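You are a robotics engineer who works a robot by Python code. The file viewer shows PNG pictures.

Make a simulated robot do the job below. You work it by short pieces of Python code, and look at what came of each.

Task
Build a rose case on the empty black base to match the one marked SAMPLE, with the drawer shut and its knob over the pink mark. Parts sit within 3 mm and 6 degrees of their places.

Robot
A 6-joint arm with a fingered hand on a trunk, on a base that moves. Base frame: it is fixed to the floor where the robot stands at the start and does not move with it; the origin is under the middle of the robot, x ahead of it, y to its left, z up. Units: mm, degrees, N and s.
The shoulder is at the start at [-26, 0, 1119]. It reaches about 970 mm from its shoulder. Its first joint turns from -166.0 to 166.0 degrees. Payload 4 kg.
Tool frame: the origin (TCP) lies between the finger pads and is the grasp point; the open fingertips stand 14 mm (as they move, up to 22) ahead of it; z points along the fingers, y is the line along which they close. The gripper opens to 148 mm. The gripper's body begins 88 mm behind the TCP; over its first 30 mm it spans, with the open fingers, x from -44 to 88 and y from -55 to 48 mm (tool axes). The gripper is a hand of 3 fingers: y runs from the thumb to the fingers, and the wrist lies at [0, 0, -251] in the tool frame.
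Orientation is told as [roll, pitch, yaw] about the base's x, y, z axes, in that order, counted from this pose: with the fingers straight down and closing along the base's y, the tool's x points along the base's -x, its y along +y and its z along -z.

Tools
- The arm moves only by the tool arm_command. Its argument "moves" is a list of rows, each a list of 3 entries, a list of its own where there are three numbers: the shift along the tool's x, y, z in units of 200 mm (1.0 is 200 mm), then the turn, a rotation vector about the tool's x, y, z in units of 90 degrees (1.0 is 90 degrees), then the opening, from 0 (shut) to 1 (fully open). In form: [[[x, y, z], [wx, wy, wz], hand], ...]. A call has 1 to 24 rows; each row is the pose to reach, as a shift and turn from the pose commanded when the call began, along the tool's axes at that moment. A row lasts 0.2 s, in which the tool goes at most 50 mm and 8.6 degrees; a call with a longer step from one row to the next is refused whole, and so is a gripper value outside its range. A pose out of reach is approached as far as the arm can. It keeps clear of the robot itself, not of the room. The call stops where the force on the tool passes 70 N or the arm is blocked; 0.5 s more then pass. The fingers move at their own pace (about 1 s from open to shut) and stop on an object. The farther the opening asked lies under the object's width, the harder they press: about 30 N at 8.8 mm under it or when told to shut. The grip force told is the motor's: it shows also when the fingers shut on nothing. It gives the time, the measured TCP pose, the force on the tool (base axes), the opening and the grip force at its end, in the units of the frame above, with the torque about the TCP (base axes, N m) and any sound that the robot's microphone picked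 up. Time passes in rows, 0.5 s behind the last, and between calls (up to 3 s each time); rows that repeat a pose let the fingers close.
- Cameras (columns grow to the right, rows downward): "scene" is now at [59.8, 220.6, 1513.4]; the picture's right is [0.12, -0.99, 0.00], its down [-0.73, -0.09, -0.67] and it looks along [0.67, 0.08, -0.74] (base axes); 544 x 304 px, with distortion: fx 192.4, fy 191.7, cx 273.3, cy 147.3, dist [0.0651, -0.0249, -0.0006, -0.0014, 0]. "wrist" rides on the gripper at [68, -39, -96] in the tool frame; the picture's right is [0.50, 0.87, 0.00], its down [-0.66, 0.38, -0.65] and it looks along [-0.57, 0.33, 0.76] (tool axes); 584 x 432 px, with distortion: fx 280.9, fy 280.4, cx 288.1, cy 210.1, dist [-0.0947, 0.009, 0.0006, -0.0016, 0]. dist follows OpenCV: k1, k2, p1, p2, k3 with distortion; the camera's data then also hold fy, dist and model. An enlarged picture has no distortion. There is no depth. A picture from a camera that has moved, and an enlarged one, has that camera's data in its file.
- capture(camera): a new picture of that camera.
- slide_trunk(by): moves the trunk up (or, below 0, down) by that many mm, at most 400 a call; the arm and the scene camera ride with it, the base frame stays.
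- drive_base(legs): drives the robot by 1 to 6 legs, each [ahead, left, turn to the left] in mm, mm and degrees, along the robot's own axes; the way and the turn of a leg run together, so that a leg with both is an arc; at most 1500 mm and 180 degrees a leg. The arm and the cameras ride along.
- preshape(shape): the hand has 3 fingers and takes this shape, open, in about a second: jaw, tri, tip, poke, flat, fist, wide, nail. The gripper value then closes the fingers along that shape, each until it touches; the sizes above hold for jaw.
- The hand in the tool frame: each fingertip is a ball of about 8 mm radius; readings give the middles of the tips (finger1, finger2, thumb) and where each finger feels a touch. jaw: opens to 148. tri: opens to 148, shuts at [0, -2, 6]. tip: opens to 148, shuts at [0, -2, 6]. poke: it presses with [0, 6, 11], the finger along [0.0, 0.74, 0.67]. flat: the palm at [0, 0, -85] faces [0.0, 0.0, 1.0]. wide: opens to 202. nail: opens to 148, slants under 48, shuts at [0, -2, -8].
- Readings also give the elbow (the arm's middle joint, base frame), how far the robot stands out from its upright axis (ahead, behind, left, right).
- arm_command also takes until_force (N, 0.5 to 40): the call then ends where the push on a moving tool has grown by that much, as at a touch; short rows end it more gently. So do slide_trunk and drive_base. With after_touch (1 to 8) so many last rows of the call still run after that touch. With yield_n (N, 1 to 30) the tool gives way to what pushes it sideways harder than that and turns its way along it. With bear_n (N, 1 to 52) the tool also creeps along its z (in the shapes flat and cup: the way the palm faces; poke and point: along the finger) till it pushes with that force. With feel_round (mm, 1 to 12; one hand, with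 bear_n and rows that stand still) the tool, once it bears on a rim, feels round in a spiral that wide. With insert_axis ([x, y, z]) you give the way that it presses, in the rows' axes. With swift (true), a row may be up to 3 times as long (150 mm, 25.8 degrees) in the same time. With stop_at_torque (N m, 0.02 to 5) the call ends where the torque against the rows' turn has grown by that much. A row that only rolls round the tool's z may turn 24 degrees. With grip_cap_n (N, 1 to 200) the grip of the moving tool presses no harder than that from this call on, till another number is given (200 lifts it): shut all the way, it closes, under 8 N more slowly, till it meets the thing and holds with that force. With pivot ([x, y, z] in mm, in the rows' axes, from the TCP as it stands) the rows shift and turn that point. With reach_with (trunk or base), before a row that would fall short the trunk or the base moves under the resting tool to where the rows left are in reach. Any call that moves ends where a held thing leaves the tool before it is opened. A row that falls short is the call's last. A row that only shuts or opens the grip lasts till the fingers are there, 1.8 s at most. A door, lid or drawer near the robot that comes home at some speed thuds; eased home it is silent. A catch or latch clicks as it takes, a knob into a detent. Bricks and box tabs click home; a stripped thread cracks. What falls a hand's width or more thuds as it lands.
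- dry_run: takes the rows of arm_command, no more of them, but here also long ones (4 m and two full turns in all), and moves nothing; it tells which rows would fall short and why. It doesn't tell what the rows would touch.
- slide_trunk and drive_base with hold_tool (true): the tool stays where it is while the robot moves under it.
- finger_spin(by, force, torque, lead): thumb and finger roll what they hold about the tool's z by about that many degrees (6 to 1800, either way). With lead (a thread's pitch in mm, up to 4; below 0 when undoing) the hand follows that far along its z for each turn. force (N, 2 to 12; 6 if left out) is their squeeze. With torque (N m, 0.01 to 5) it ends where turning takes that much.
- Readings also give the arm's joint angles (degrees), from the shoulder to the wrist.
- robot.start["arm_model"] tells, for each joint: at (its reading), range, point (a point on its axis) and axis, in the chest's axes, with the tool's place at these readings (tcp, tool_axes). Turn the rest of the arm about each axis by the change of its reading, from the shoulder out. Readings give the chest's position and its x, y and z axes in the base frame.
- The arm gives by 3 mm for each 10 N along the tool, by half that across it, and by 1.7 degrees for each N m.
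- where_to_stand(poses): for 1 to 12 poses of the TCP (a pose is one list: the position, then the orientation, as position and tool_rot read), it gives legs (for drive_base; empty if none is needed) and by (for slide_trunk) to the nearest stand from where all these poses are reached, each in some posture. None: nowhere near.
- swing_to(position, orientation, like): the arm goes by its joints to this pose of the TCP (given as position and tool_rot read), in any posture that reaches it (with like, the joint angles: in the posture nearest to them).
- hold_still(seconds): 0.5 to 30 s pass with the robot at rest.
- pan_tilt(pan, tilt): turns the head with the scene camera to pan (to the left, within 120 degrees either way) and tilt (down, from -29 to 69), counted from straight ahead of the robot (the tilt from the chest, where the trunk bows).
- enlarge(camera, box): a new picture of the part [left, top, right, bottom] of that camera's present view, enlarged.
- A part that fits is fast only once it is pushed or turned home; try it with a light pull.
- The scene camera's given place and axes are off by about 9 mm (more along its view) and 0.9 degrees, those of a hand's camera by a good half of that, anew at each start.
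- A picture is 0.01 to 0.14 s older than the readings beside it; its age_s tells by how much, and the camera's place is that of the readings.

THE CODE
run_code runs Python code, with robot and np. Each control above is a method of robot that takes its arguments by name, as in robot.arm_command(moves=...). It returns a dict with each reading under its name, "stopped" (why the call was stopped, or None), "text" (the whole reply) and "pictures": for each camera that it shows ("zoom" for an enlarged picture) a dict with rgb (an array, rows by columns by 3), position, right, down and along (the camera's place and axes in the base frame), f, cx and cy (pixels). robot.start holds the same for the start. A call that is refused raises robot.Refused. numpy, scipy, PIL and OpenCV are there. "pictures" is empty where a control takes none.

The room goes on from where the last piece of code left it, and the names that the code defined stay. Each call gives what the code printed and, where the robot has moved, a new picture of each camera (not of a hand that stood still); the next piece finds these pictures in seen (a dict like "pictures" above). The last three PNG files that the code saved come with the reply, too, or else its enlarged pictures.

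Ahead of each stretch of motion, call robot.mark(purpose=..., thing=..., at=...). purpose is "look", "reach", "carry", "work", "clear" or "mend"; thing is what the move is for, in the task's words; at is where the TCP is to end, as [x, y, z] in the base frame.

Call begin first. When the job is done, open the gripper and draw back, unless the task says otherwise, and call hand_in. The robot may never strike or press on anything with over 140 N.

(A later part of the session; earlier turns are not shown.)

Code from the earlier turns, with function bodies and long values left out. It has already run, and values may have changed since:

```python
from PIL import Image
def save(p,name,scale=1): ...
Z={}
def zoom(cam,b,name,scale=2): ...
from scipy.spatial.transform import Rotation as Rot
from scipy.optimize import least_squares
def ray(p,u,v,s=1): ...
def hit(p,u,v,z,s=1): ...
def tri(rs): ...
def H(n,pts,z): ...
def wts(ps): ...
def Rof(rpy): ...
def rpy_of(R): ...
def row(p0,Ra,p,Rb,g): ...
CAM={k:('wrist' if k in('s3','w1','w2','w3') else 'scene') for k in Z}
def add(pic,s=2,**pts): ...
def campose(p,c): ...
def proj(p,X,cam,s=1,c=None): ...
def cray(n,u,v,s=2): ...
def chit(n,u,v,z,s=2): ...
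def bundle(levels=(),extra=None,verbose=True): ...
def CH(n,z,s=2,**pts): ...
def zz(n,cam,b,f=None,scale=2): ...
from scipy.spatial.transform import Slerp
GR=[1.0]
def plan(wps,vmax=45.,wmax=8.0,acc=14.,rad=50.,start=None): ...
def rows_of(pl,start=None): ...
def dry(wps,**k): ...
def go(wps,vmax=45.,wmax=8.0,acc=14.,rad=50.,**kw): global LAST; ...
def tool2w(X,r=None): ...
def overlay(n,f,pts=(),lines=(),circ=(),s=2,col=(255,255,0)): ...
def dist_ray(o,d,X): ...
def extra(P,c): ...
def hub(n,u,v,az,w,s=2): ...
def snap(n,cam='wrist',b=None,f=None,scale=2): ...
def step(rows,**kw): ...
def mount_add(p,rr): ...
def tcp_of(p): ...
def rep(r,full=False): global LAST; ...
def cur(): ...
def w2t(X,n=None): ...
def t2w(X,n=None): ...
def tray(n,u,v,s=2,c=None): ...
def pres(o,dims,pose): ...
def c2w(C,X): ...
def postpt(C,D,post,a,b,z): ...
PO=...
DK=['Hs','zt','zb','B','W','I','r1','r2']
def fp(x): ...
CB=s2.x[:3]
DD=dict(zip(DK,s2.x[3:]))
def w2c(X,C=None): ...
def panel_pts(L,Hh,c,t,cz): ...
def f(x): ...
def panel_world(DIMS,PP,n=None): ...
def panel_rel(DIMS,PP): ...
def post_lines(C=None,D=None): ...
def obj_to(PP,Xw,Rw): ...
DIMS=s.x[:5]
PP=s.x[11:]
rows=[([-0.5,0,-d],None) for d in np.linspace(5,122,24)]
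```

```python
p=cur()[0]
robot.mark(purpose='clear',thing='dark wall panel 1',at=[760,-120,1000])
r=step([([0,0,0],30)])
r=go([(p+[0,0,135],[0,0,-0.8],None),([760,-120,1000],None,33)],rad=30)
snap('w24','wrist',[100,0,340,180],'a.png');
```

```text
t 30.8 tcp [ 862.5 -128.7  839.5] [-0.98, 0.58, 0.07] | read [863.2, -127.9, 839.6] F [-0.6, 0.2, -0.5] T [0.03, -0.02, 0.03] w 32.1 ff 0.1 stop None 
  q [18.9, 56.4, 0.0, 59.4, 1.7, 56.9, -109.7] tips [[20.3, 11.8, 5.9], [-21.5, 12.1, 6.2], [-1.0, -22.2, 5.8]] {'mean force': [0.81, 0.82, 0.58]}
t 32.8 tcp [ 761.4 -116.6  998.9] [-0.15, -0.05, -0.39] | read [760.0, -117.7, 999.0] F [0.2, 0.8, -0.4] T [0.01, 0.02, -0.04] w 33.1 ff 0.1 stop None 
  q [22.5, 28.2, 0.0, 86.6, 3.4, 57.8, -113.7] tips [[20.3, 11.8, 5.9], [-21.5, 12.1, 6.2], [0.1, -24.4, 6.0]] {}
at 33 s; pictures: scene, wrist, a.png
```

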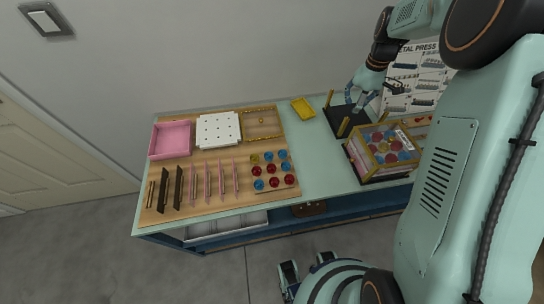

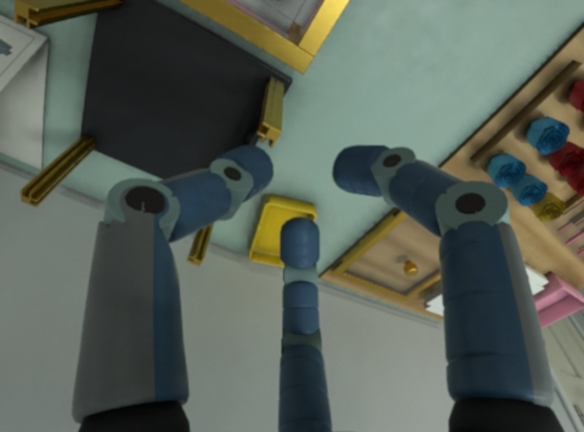

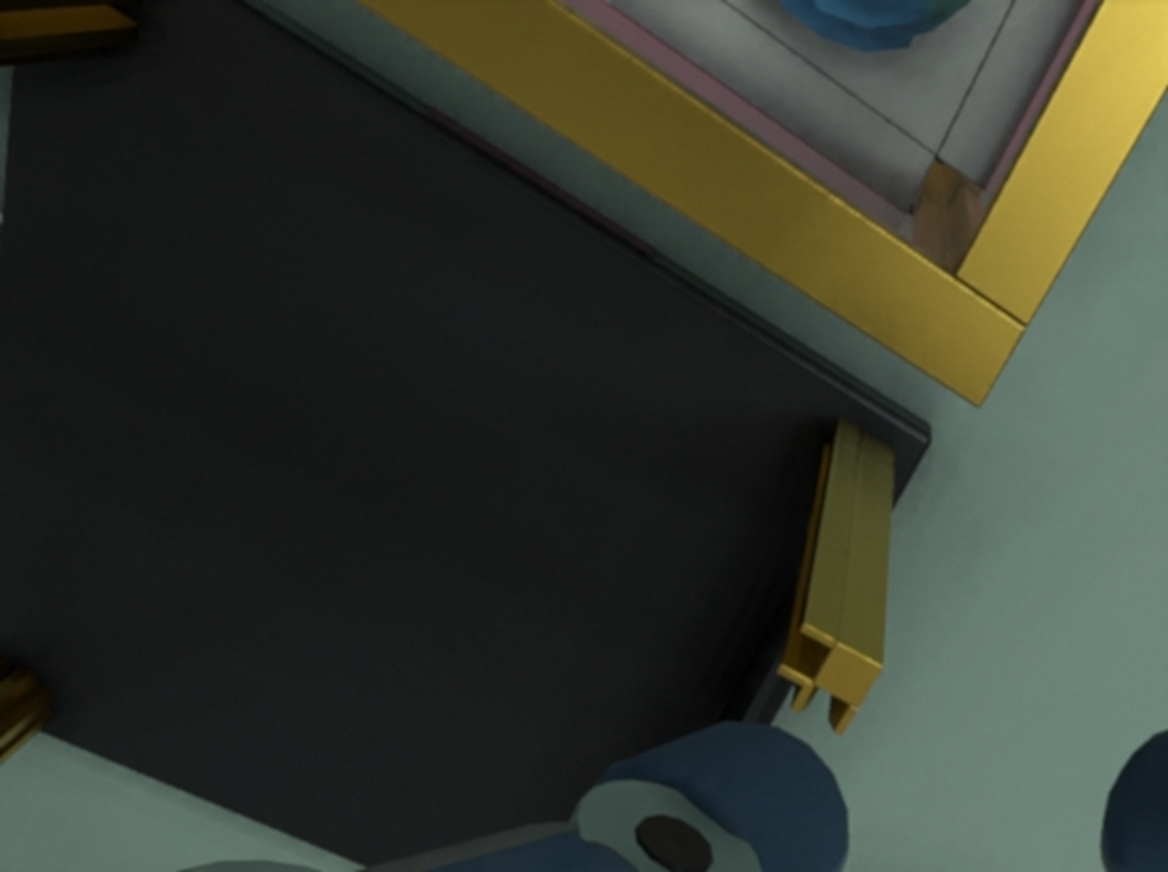

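```python
p=snap('w25','wrist',[160,0,260,75]);Image.fromarray(np.clip((p['rgb']/255.)**0.6*300,0,255).astype(np.uint8)).resize((1168,872),Image.LANCZOS).save('a.png')
snap('w26','wrist',[0,0,135,215],'b.png');snap('w27','wrist',[170,60,310,275],'c.png');
```

```text
at 33 s; pictures: a.png, b.png, c.png
```

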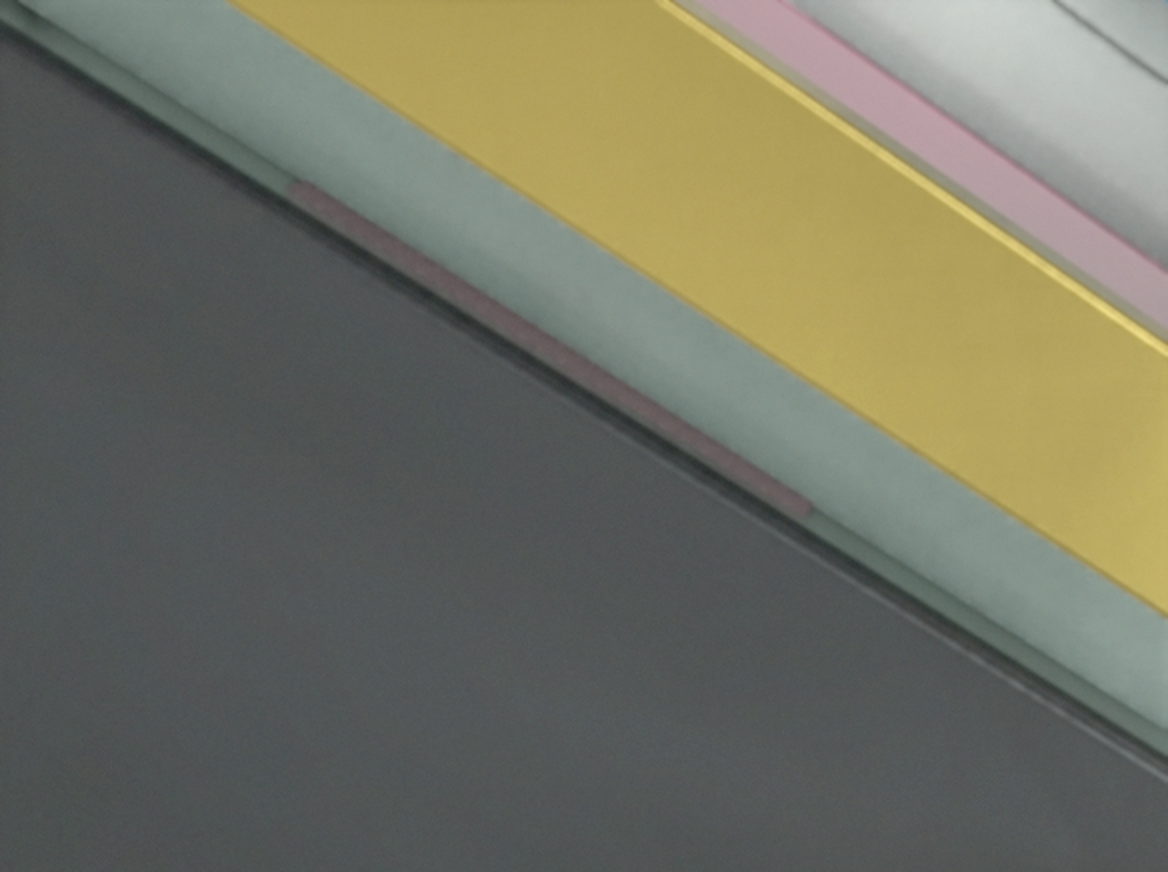

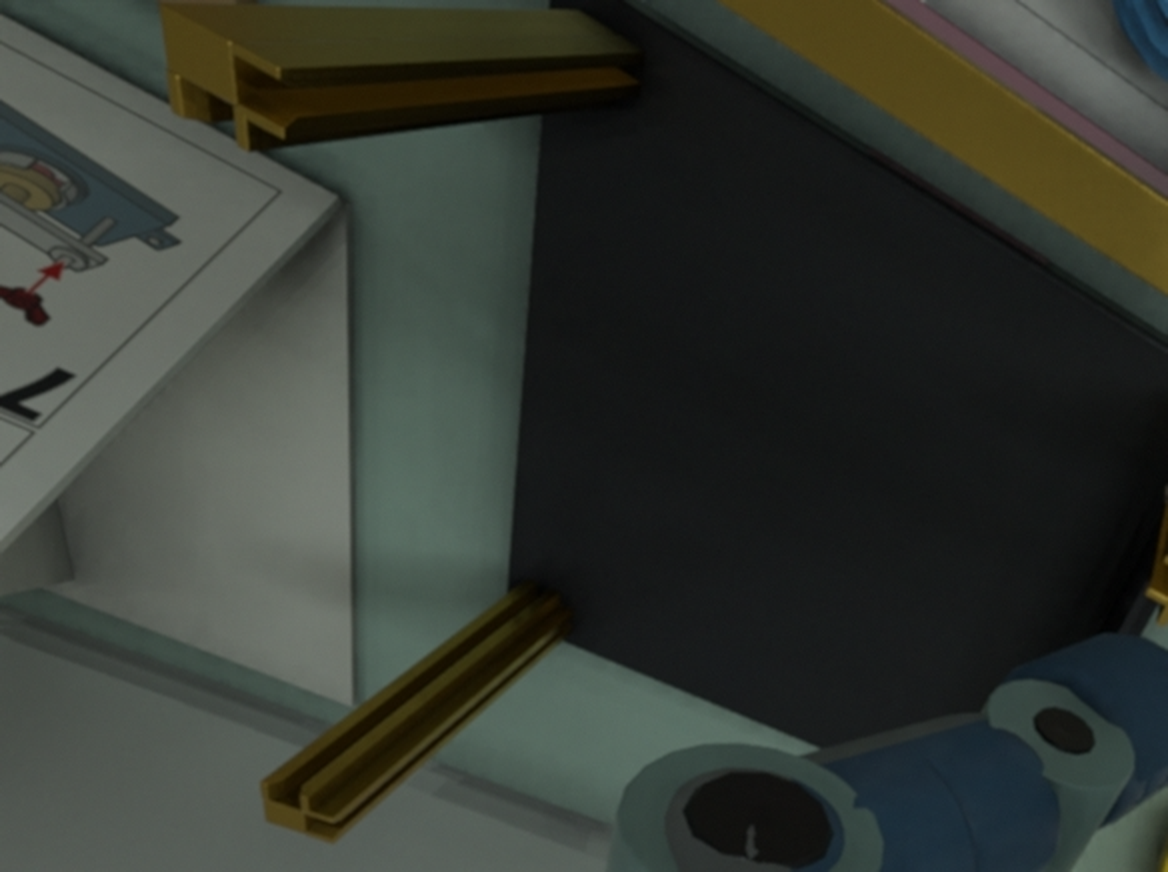

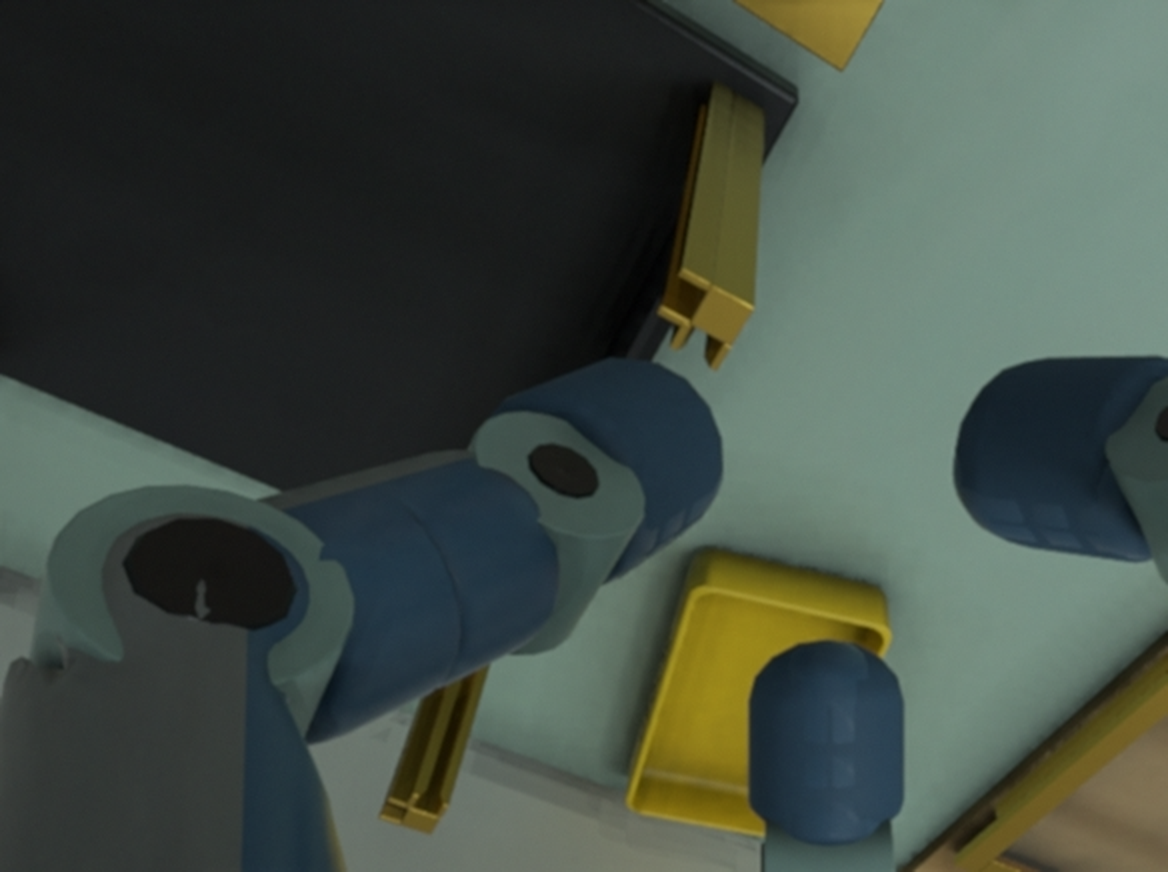

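```python
PO+=[('w26','NR','0','0','zt',163,5,2),('w26','NR','0','W','zt',279,70,2),('w26','NR','W','0','zt',171,112,3),('w26','NR','I','W','zt',286,139,2),('w26','NR','W','I','zt',247,151,3),
('w26','FR','0','0','zt',267,821,2),('w26','FR','0','W','zt',333,841,2),('w26','FR','W','0','zt',262,786,2),('w26','NR','0','W','zb',640,49,3),
('w27','NL','0','0','zt',754,306,2),('w27','NL','0','W','zt',682,268,2),('w27','NL','I','W','zt',658,313,2),('w27','NL','W','0','zt',717,369,2),('w27','FL','0','0','zt',431,833,2),('w27','FL','0','W','zt',381,817,2),('w27','NL','0','W','zb',715,83,3)]
GRP={'w16':0,'w18':0,'w19':0,'w26':1,'w27':1,'w20':2,'w22':3}
PO+=[('w20','NL','B','B','zt',492,110,2),('w20','NL','0','0','zt',771,23,2),('w20','NL','W','I','zt',376,238,2),('w20','NL','I','W','zt',372,45,2),('w20','NL','W','I','zb',24,120,4),('w22','NL','I','W','zb',396,82,4),('w22','NL','r2','W','zb',428,24,4)]
def fp(x):
    C=x[:3];D=dict(zip(DK,x[3:11]));off=x[11:].reshape(-1,3)
    return np.concatenate([(proj(Z[n],postpt(C,D,po,a,b,z)+(off[GRP[n]] if n in GRP else 0),CAM[n],2)[0]-[u,v])/sg for n,po,a,b,z,u,v,sg in PO]+[x[11:]/0.8])
s2=least_squares(fp,np.r_[CB,[DD[k] for k in DK],np.zeros(12)],loss='soft_l1');CB=s2.x[:3];DD=dict(zip(DK,map(float,s2.x[3:11])));print(np.round(CB,2).tolist(),{k:round(v,2) for k,v in DD.items()},s2.x[11:].reshape(-1,3),np.sqrt(np.mean(s2.fun**2)))
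TIL=[]
def tiles(items,f='a.png',gam=1.0):
    """items: (name,cam,3D centre or pixel centre,half width in px). 2-column mosaic of enlarged views"""
    TIL.clear();ims=[]
    for n,cam,c,hw in items:
        if len(c)==3:
            base=robot.capture(camera=cam)['pictures'][cam];c=proj(base,np.array(c,float),cam)[0]
        Wd,Ht=(584,432) if cam=='wrist' else (544,304);hh=hw*Ht/Wd
        u=float(np.clip(c[0],hw,Wd-hw));v=float(np.clip(c[1],hh,Ht-hh))
        p=snap(n,cam,[u-hw,v-hh,u+hw,v+hh]);ims.append(np.clip((p['rgb']/255.)**gam*255,0,255).astype(np.uint8))
    M=np.zeros((440*((len(ims)+1)//2),1200 if len(ims)>1 else 600,3),np.uint8)
    for i,im in enumerate(ims):
        x0,y0=600*(i%2),440*(i//2);M[y0:y0+im.shape[0],x0:x0+im.shape[1]]=im;TIL.append((items[i][0],x0,y0))
    Image.fromarray(M).save(f)
def T(u,v):
    n,x0,y0=TIL[int(u//600)+2*int(v//440)];return n,(u-x0+.5)*2-.5,(v-y0+.5)*2-.5
robot.mark(purpose='reach',thing='dark wall panel 2',at=[663.5,596,837])
r=go([([675,500,965],None,None),([663.5,596,882],[0,0,-0.6],33)])
tiles([('t1','wrist',[584.5,593,835],49),('t2','wrist',[742.5,591.6,835],49)],gam=.7)
```

```text
[863.23, -215.01, -0.76] {'Hs': 90.09, 'zt': 917.28, 'zb': 803.95, 'B': 8.3, 'W': 14.36, 'I': 9.43, 'r1': 2.63, 'r2': 6.87} [[-0.5 -1.   0.1]
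 [ 0.2  0.1 -0.7]
 [ 0.   0.8  0.5]
 [ 0.2  0.   0. ]] 0.8037549128035741
t 37.0 tcp [667.6 594.6 882.8] [-0.2, 0.06, -0.99] | read [668.2, 595.3, 880.6] F [-0.1, -0.4, 0.1] T [-0.04, -0.01, 0.0] w 33.1 ff 0.0 stop None 
  q [-49.9, 55.5, 0.0, 58.8, -7.0, 61.0, -35.9] tips [[20.8, 12.2, 5.7], [-21.5, 12.1, 6.2], [0.1, -24.4, 6.0]] {}
at 37 s; pictures: scene, wrist, a.png
```

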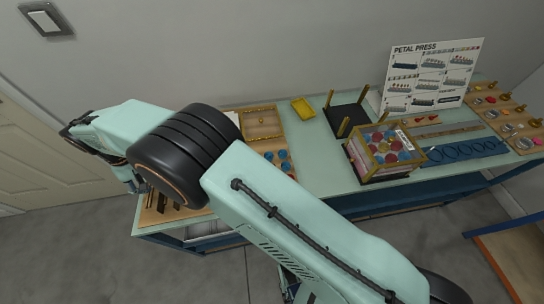

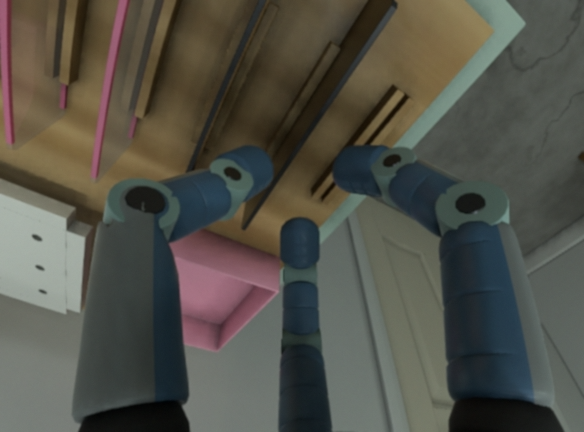

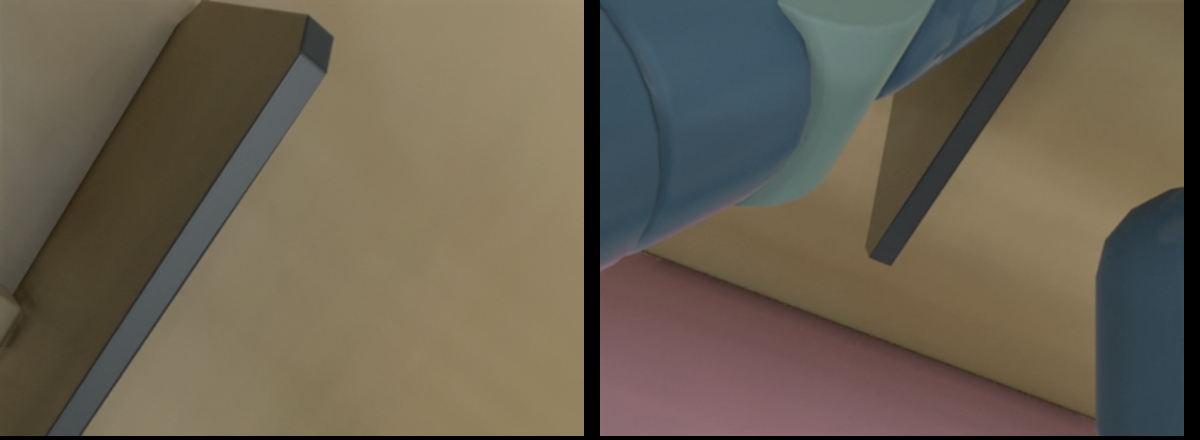

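```python
def fitpanel(pts,dims,x0=(0,-4,-4,0,0,0),prior=None,model=None):
    o=[(T(u,v)[0],k,*T(u,v)[1:]) for k,(u,v) in pts.items()]
    def g(x):
        r=pres(o,dims,x)/2.5
        return np.r_[r,prior(x)] if prior else r
    s=least_squares(g,x0);sd=np.sqrt(np.diag(np.linalg.inv(s.jac.T@s.jac)))
    print('pose',np.round(s.x,2).tolist(),'sd',np.round(sd,2).tolist(),'rms',round(float(np.sqrt(np.mean(s.fun**2))),2));return s.x
def upright(ztop,sz=1.0):
    def pr(x):
        R=cur()[1]@Rot.from_rotvec(np.radians(x[3:])).as_matrix();return [(t2w(x[:3])[0][2]-ztop)/sz,R[2,0]/.003,R[2,1]/.015]
    return pr
CMDR=[Rof([-0.1,0,-1.0])]
def row(p0,Ra,p,Rb,g):
    d=Ra.T@(np.array(p,float)-p0)/200; w=Rot.from_matrix(Ra.T@Rb).as_rotvec()*2/np.pi
    return [d.tolist(),w.tolist(),float(g)]
def upd(Rt,stopped):
    Rm=cur()[1]
    if stopped and 'is now the measured' in stopped: CMDR[0]=Rm
    elif stopped: CMDR[0]=Slerp([0,1],Rot.from_matrix([Rt,Rm]))([.5]).as_matrix()[0]
    else: CMDR[0]=Slerp([0,1],Rot.from_matrix([Rt,Rm]))([.2]).as_matrix()[0]
def go(wps,vmax=45.,wmax=8.0,acc=14.,rad=50.,tail=(),**kw):
    st=(cur()[0],CMDR[0]);pl=plan(wps,vmax,wmax,acc,rad,start=st)
    pl+= [(pl[-1][0],pl[-1][1],g/148.) for g in tail]
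    i=0;nch=-(-len(pl)//24);per=-(-len(pl)//nch)
    while i<len(pl):
        ch=pl[i:i+per];r=robot.arm_command(moves=rows_of(ch,st),**kw);GR[0]=ch[-1][2];i+=per
        if r['stopped']: break
        st=(ch[-1][0],ch[-1][1])
    rep(r);upd(ch[-1][1],r['stopped']);return r
def step(rows,**kw):
    Ra=CMDR[0];m=[];Rt=Ra
    for q in rows:
        g=GR[0] if q[1] is None else q[1]/148.;GR[0]=g
        w=(Ra.T@np.array(q[2],float)/90).tolist() if len(q)>2 else [0,0,0]
        if len(q)>2: Rt=Rot.from_rotvec(np.radians(q[2])).as_matrix()@Ra
        m.append([(Ra.T@np.array(q[0],float)/200).tolist(),w,g])
    r=robot.arm_command(moves=m,**kw);rep(r);upd(Rt,r['stopped']);return r
_rep=rep
def rep(r,full=False):
    for k in [k for k in r if k.startswith('stopped in')]: r.pop(k)
    return _rep(r,full)
x=fitpanel(dict(A=(301,52),B=(327,72),C=(308,14),D=(333,36),F=(178,25),G=(869,257),H=(891,265),K=(866,247)),DIMS,(0,-4,40,0,0,0),upright(841.2))
def objpose(x): return t2w(x[:3])[0],cur()[1]@Rot.from_rotvec(np.radians(x[3:])).as_matrix()
X,Ro=objpose(x);print(X,rpy_of(Ro))
Rg=Rof([0,0,rpy_of(Ro)[2]]);pg=X-Rg@[0,-3.6,-4]
r=go([(pg+[0,0,18],Rg,None),(pg,Rg,28)],vmax=14,acc=7,rad=8,tail=[0],grip_cap_n=20)
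```

```text
pose [3.52, -2.43, 40.93, -0.37, -0.25, -0.27] sd [0.06, 0.07, 0.17, 0.19, 0.12, 0.05] rms 0.56
[664.  592.1 841.9] [ 0.2 -0.2 -0.7]
t 39.8 tcp [663.  595.9 836.6] [-0.11, 0.17, -0.4] | read [663.3, 596.4, 836.1] F [0.2, -0.5, 0.3] T [0.01, -0.01, -0.02] w 2.5 ff 19.7 stop None 
  q [-49.9, 58.9, 0.0, 59.8, -7.3, 56.6, -35.8] tips [[5.9, 4.1, 5.7], [-6.3, 3.4, 4.9], [-0.1, -10.0, 6.7]] {'touch': [[3.9, 0.4, 5.9], None, [0.1, -4.9, 5.7]]}
at 40 s; pictures: scene, wrist
```

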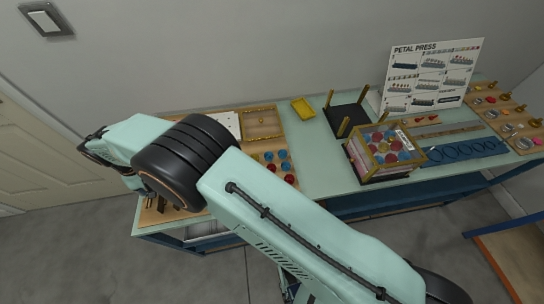

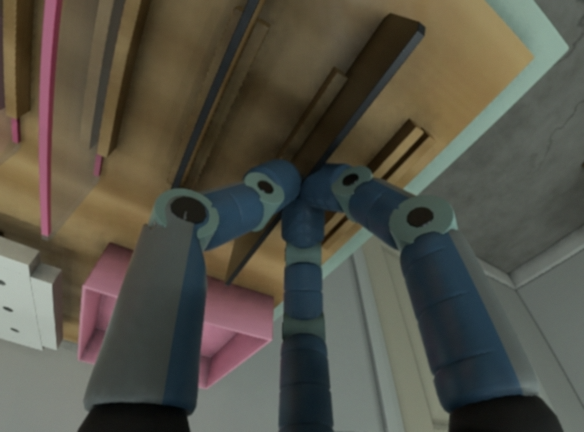

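```python
p=cur()[0]
robot.mark(purpose='carry',thing='dark wall panel 2',at=[862,-297,840])
r=go([(p+[0,0,75],None,None),([720,430,980],None,None),([856,-40,980],None,None),([856,-200,972],[0,0,-0.8],None)],rad=45)
def drive(a,l,t=0):
    R1=cur()[1];r=robot.drive_base(legs=[[a,l,t]]);rep(r);print(r['robot x, y, heading'],r['chest position'],r['chest axes'][0])
    if r['stopped']: CMDR[0]=cur()[1]
    else:
        d=rpy_of(cur()[1])[2]-rpy_of(R1)[2];CMDR[0]=Rot.from_euler('z',d,degrees=True).as_matrix()@CMDR[0]
    return r
r=drive(6,-95)
```

```text
t 44.9 tcp [ 854.8 -198.1  971.5] [-0.05, 0.06, -0.44] | read [855.3, -197.6, 971.1] F [0.4, 0.2, -0.7] T [0.01, 0.01, -0.02] w 2.4 ff 19.7 stop None 
  q [25.7, 51.4, 0.0, 47.7, 3.4, 73.9, -116.0] tips [[5.0, 3.0, 4.7], [-4.9, 4.7, 3.8], [1.2, -9.0, 5.4]] {'touch': [None, None, [-0.4, -3.3, 4.5]]}
t 49.2 tcp [ 859.4 -274.1  969.8] [-0.11, 0.17, -0.5] | read [857.7, -274.7, 969.7] F [0.2, 0.1, 0.3] T [0.01, -0.01, 0.02] w 2.4 ff 20.4 stop stopped in leg 1: the robot was blocked (the scanner: something stands in the base's way); the commanded pose is now the measured one 
  q [25.7, 51.5, 0.0, 47.7, 3.4, 73.8, -115.9] tips [[5.0, 3.0, 4.7], [-4.9, 4.7, 3.8], [1.2, -9.0, 5.4]] {'touch': [None, None, [-0.5, -4.3, 5.0]]}
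[268.4, 11.9, -0.2] [213.4, 14.1, 1123.2] [0.9904, 0.0007, -0.1382]
at 49 s; pictures: scene, wrist
```

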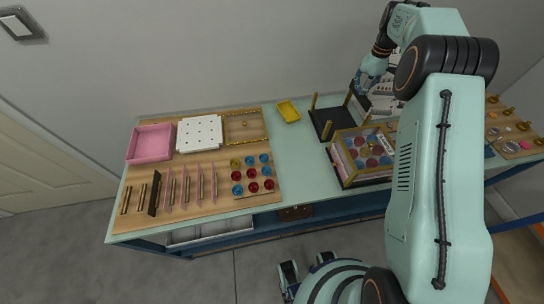

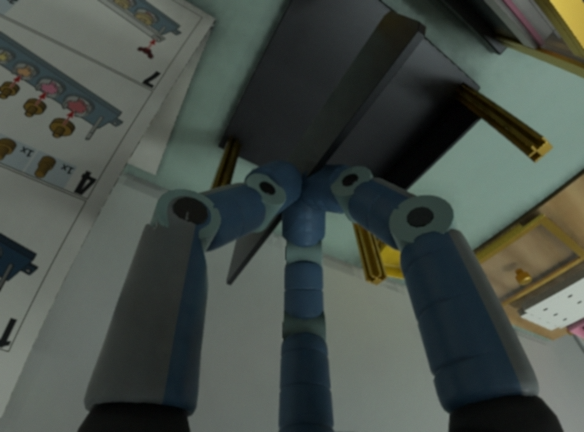

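```python
def PW(po,a='B',b='B',z='zt'): return postpt(CB,DD,po,a,b,z)
tiles([('t1','wrist',t2w([80,-4,10])[0],49),('t2','wrist',t2w([-80,-4,0])[0],49),('t3','wrist',PW('NL'),49),('t4','wrist',PW('FL'),49)],gam=.7)
```

```text
at 49 s; pictures: a.png
```

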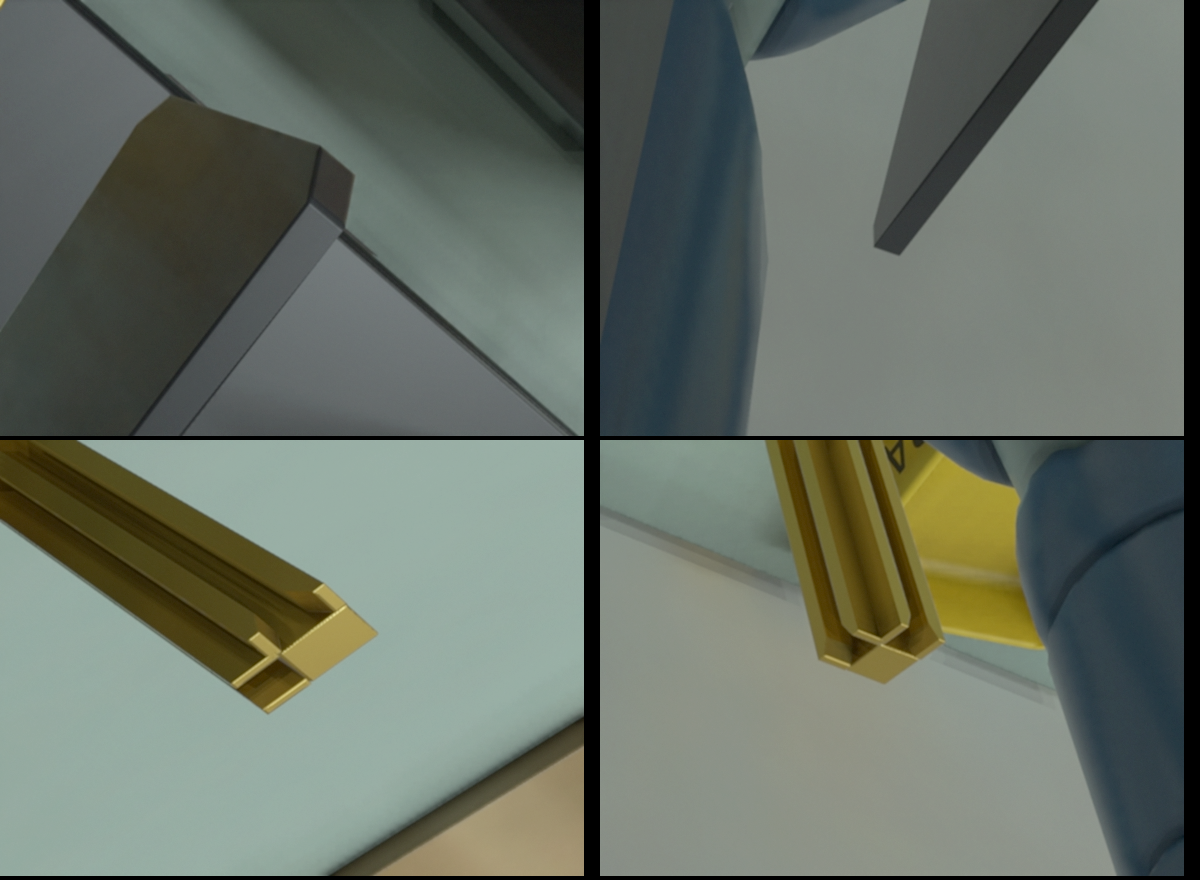

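```python
def fitcase(pts,syaw=0.25):
    o=[(T(u,v),k) for k,(u,v) in pts.items()]
    def g(x):
        C=CB+[x[0],x[1],x[3]]
        r=[(proj(Z[n],postpt(C,DD,*k)+[0,0,x[2]],CAM[n],2)[0]-[u,v])/3 for (n,u,v),k in o]
        return np.r_[np.concatenate(r),x[0]/2,x[1]/2,x[2]/1.,x[3]/syaw]
    s=least_squares(g,np.zeros(4),loss='soft_l1');print('case off',np.round(s.x,2).tolist(),'rms',round(float(np.sqrt(np.mean(s.fun**2))),2));
    return CB+[s.x[0],s.x[1],s.x[3]],s.x[2]
PP=fitpanel(dict(A=(311,202),B=(344,230),C=(320,145),D=(354,175),E=(170,96),F=(136,126),G=(874,246),H=(899,255),K=(874,229)),DIMS)
CL,dz=fitcase({('NL','0','0','zt'):(378,632),('NL','B','B','zt'):(280,654),('NL','W','0','zt'):(268,713),('NL','0','W','zt'):(320,585),('FL','0','0','zt'):(885,684),('FL','B','B','zt'):(882,645),('FL','0','W','zt'):(818,658),('FL','W','0','zt'):(945,643)})
GL=DD['Hs']-(DD['r1']+DD['r2'])/2
X=c2w(CL,[0,-GL,DD['zt']+dz+4+DIMS[1]])[0]
p,R=obj_to(PP,X,Rof([0,0,CL[2]]));print(p,rpy_of(R))
r=go([(p,R,None)],vmax=12,acc=5)
tiles([('t1','wrist',t2w([80,-4,30])[0],49),('t2','wrist',PW('FR',z='zb'),49),('t3','wrist',PW('NL'),49),('t4','scene',c2w(CB,[0,-85,925])[0],45)],gam=.7)
```

```text
pose [-2.26, -4.44, -4.74, -1.97, 0.8, -0.48] sd [0.05, 0.07, 0.14, 0.13, 0.1, 0.05] rms 0.95
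case off [-0.82, -1.86, -0.2, 0.26] rms 0.76
[ 859.5 -297.9  961.2] [-2.  -0.8 -1. ]
t 50.3 tcp [ 860.4 -297.   961.3] [-2.02, -0.95, -0.91] | read [860.5, -297.4, 960.2] F [-1.2, -0.4, -0.1] T [0.04, -0.02, 0.0] w 2.4 ff 19.9 stop None 
  q [27.0, 52.9, 0.0, 46.5, 2.3, 71.9, -116.3] tips [[5.0, 3.0, 4.7], [-4.9, 4.7, 3.8], [1.2, -9.0, 5.4]] {'touch': [None, None, [-0.2, -4.3, 5.2]]}
at 50 s; pictures: scene, wrist, a.png
```

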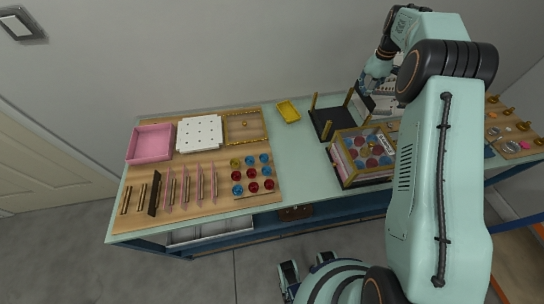

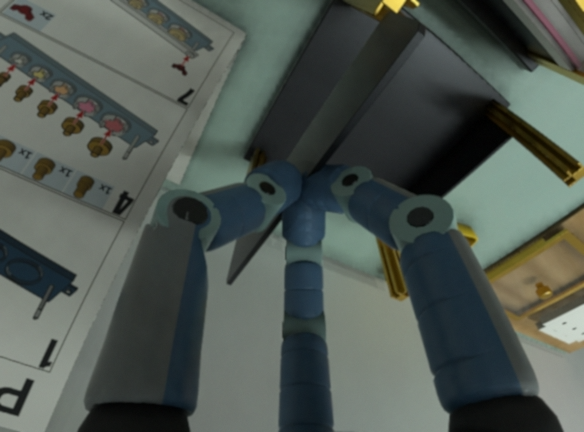

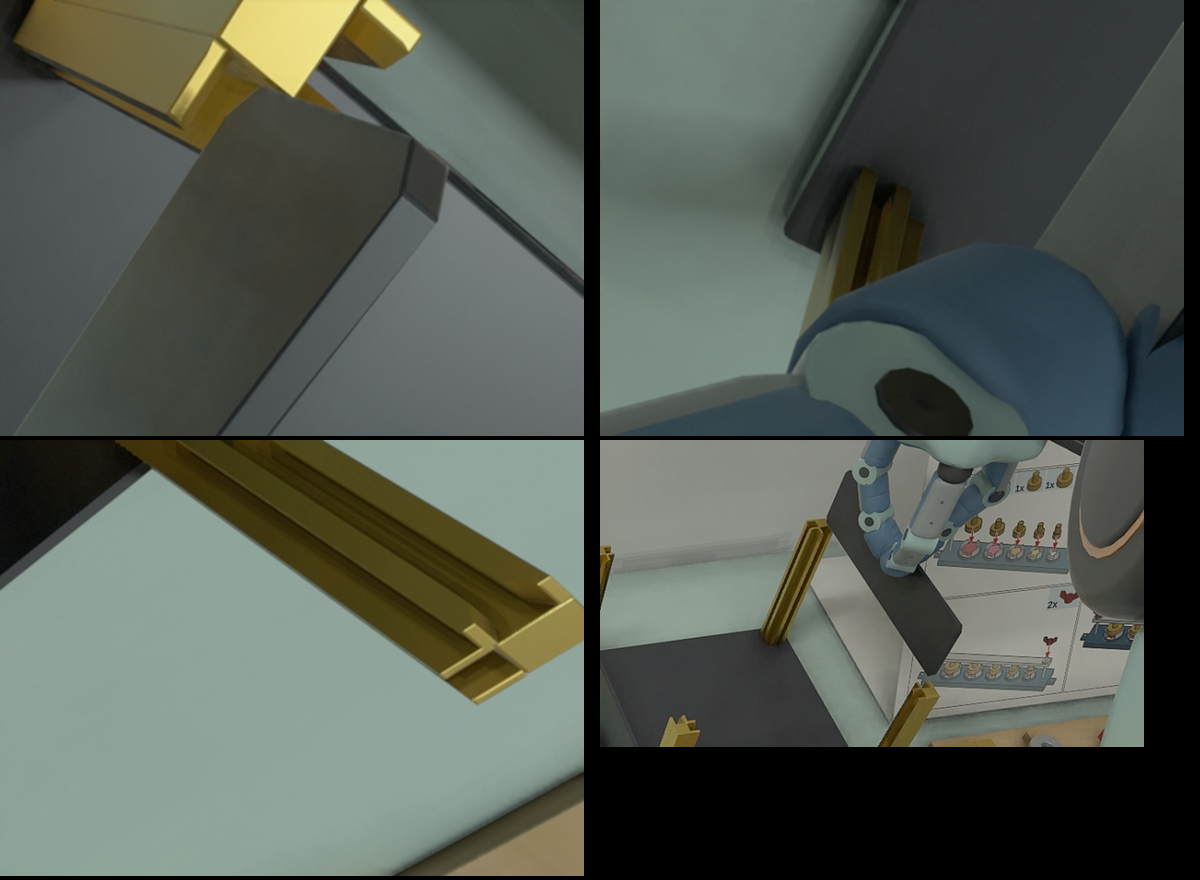

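```python
CL,dz=fitcase({('NR','B','0','zt'):(221,38),('NR','B','B','zt'):(296,96),('NR','W','0','zt'):(168,118),('NR','I','W','zt'):(409,53),('FR','W','0','zb'):(861,166),('FR','W','r1','zb'):(877,171),('FR','W','r2','zb'):(895,184),('FR','W','I','zb'):(911,189),('NL','B','B','zt'):(495,646),('NL','W','0','zt'):(478,705),('NL','0','W','zt'):(547,576)})
def panel_rel(DIMS,PP,C):
    Rp=Rot.from_rotvec(np.radians(PP[3:])).as_matrix();L,Hh=DIMS[:2]
    return w2c(t2w(np.array([[L/2,0,Hh],[-L/2,0,Hh],[L/2,0,0],[-L/2,0,0]])@Rp.T+PP[:3]),C)
print(panel_rel(DIMS,PP,CL),GL,DD['zt']+dz)
```

```text
case off [-1.38, -1.32, -0.45, 0.01] rms 16.56
[[-80.3 -85.4 921. ]
 [ 84.  -84.6 921.4]
 [-80.4 -85.4 966. ]
 [ 83.9 -84.5 966.5]] 85.33989980836594 916.8314337288522
at 50 s; pictures: none, as the robot has not moved
```

```python
CL,dz=fitcase({('NR','B','0','zt'):(221,38),('NR','B','B','zt'):(296,96),('NR','W','0','zt'):(168,118),('NR','0','W','zt'):(421,37),('FR','W','0','zb'):(861,166),('FR','W','r1','zb'):(877,171),('FR','W','r2','zb'):(895,184),('FR','W','I','zb'):(911,189),('NL','B','B','zt'):(495,646),('NL','W','0','zt'):(478,705),('NL','0','W','zt'):(547,576)})
print(panel_rel(DIMS,PP,CL),GL,DD['zt']+dz)
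```

```text
case off [-1.32, -1.27, -0.46, 0.01] rms 1.37
[[-80.3 -85.5 921. ]
 [ 83.9 -84.6 921.4]
 [-80.4 -85.4 966. ]
 [ 83.8 -84.6 966.5]] 85.33989980836594 916.8194715792878
at 50 s; pictures: none, as the robot has not moved
```

```python
c=np.array([-1.7,-0.3,0]);w=[0,0,-0.25]
rows=[(c+[0,0,-1],None,w)]+[(c+[0,0,-d],None,w) for d in np.linspace(5,126,23)]
r=step(rows,until_force=5)
tiles([('t1','wrist',t2w([76,-4,0])[0],60),('t2','wrist',t2w([-78,-4,0])[0],49)],gam=.7)
```

```text
t 52.0 tcp [ 859.8 -298.3  949.4] [-1.96, -0.97, -1.02] | read [860.3, -297.5, 948.6] F [1.4, 0.8, 0.2] T [0.06, -0.03, -0.02] w 2.4 ff 20.3 stop stopped in row 6: the force on the tool changed by as much as was asked; the commanded pose now lies on the row's line, as far along as the tool got 
  q [27.1, 53.4, 0.0, 47.6, 2.4, 70.3, -116.5] tips [[5.0, 3.0, 4.7], [-5.2, 3.9, 5.3], [1.2, -9.0, 5.4]] {'touch': [None, None, [0.7, -3.7, 5.8]]}
at 52 s; pictures: scene, wrist, a.png
```

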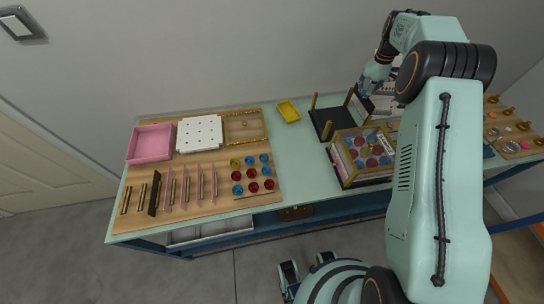

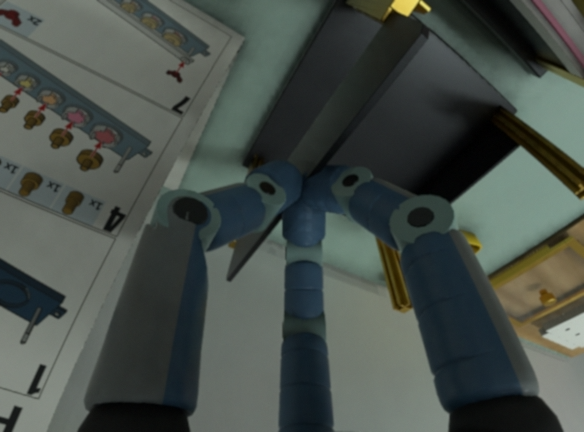

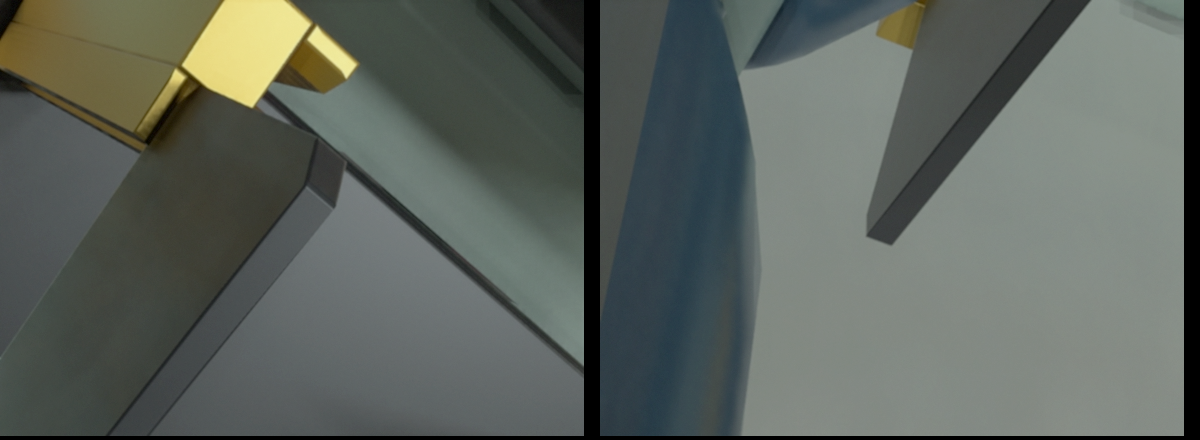

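```python
PP2=fitpanel(dict(A=(307,184),B=(333,208),C=(316,137),D=(346,161),G=(867,236),H=(892,245),K=(868,216)),DIMS,PP,lambda x:[(x[3]-PP[3])/.5])
CL,dz=fitcase({('NR','B','0','zt'):(178,68),('NR','B','B','zt'):(252,107),('NR','W','0','zt'):(133,136),('NR','0','W','zt'):(359,64)})
print(PP,panel_rel(DIMS,PP2,CL),GL,DD['zt']+dz)
tiles([('t1','wrist',PW('NR'),49),('t4','scene',PW('FR'),30),('t5','scene',PW('NR'),30)],gam=.7)
```

```text
pose [-2.58, -4.76, -5.37, -1.99, 3.07, -0.4] sd [0.11, 0.25, 0.56, 0.46, 0.43, 0.18] rms 0.55
case off [-1.77, -1.38, 2.32, 0.36] rms 3.12
[-2.3 -4.4 -4.7 -2.   0.8 -0.5] [[-82.4 -86.  913. ]
 [ 81.7 -86.8 906.9]
 [-80.8 -86.1 958. ]
 [ 83.4 -86.9 951.9]] 85.33989980836594 919.5953038636989
at 52 s; pictures: a.png
```

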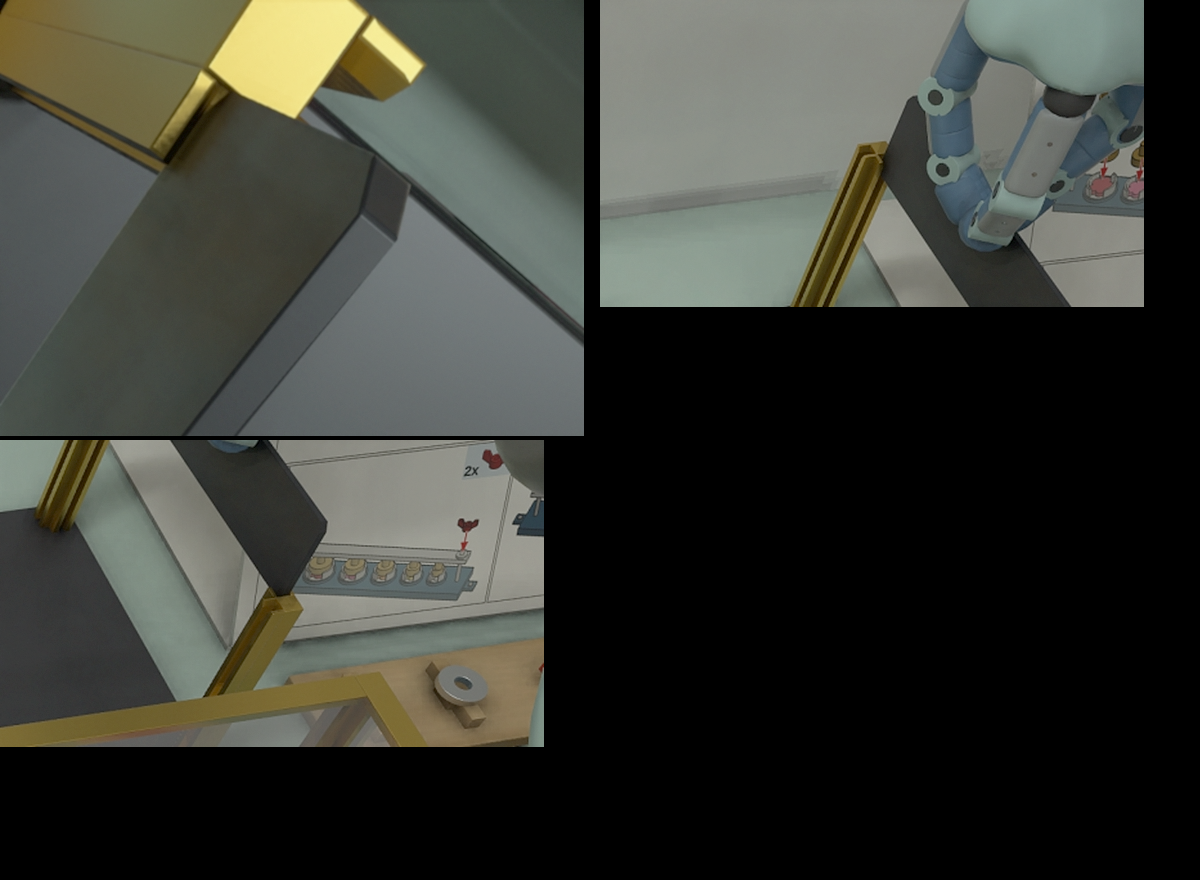

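```python
c=np.array([-0.9,0.7,0]);w=np.array([0,-2.1,0])
rows=[(c*.5+[0,0,-0.5],None,w*.5),(c+[0,0,-2],None,w),(c+[0,0,-5],None,w)]+[(c+[0,0,-d],None,w) for d in np.linspace(9,114,21)]
r=step(rows,until_force=6)
tiles([('t1','wrist',t2w([76,-4,0])[0],60),('t2','wrist',t2w([-78,-4,0])[0],49)],gam=.7)
```

```text
t 53.7 tcp [ 858.3 -299.2  939.7] [-1.71, -2.77, -1.08] | read [857.8, -298.1, 940.1] F [-1.3, -0.5, -1.1] T [-0.02, 0.04, -0.02] w 2.9 ff 20.1 stop stopped in row 6: the force on the tool changed by as much as was asked; the commanded pose now lies on the row's line, as far along as the tool got 
  q [27.4, 52.0, 0.0, 52.0, 3.6, 65.7, -117.4] tips [[5.0, 3.0, 4.7], [-5.2, 3.9, 5.3], [1.2, -9.0, 5.4]] {'touch': [None, None, [-1.1, -3.3, 4.9]]}
at 54 s; pictures: scene, wrist, a.png
```

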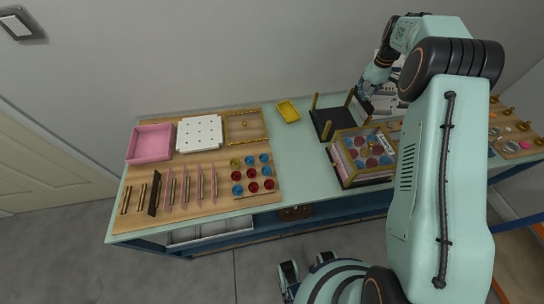

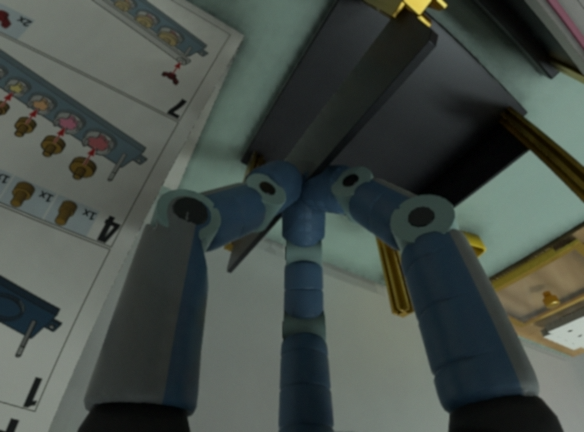

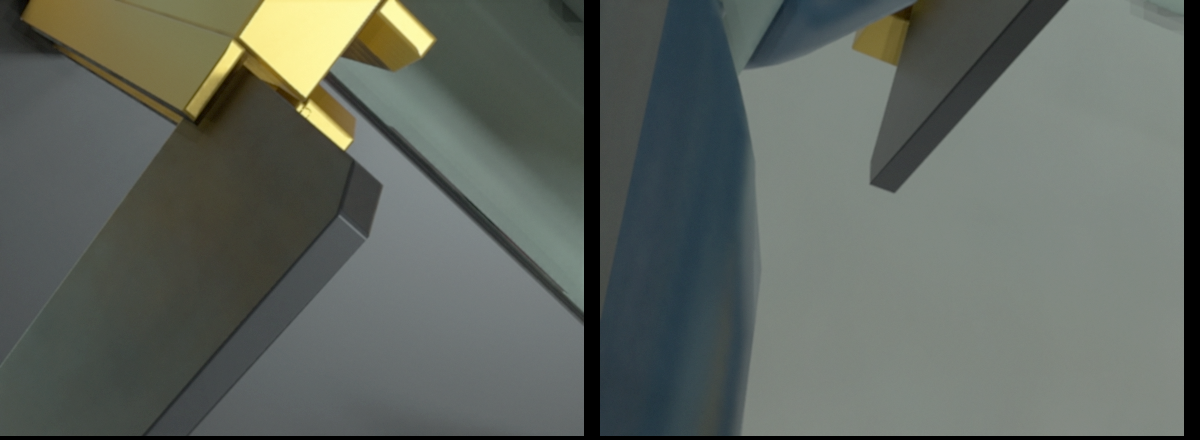

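```python
PP2=fitpanel(dict(A=(340,215),B=(366,238),C=(353,160),D=(383,186),G=(870,184),H=(895,193),K=(872,162)),DIMS,PP,lambda x:[(x[3]-PP[3])/2])
CL,dz=fitcase({('NR','B','0','zt'):(236,37),('NR','B','B','zt'):(303,98),('NR','W','0','zt'):(184,112),('NR','0','W','zt'):(436,40)})
print(panel_rel(DIMS,PP2,CL),GL,DD['zt']+dz)
snap('w28','wrist',[370,0,450,60]);
p=Z['w28'];Image.fromarray(np.clip((p['rgb']/255.)**0.6*255,0,255).astype(np.uint8)).resize((1168,872),Image.LANCZOS).save('a.png')
tiles([('t4','scene',PW('FR'),22),('t5','scene',PW('NR'),22)],'b.png',gam=.7)
```

```text
pose [-2.65, -4.73, -4.93, -1.18, 7.24, 0.3] sd [0.07, 0.26, 0.54, 0.97, 0.38, 0.18] rms 0.69
case off [-4.74, -2.83, 0.46, -0.18] rms 1.08
[[-81.8 -85.4 906.3]
 [ 81.9 -87.1 893.6]
 [-78.3 -85.1 951.2]
 [ 85.4 -86.7 938.5]] 85.33989980836594 917.7370374810131
at 54 s; pictures: a.png, b.png
```

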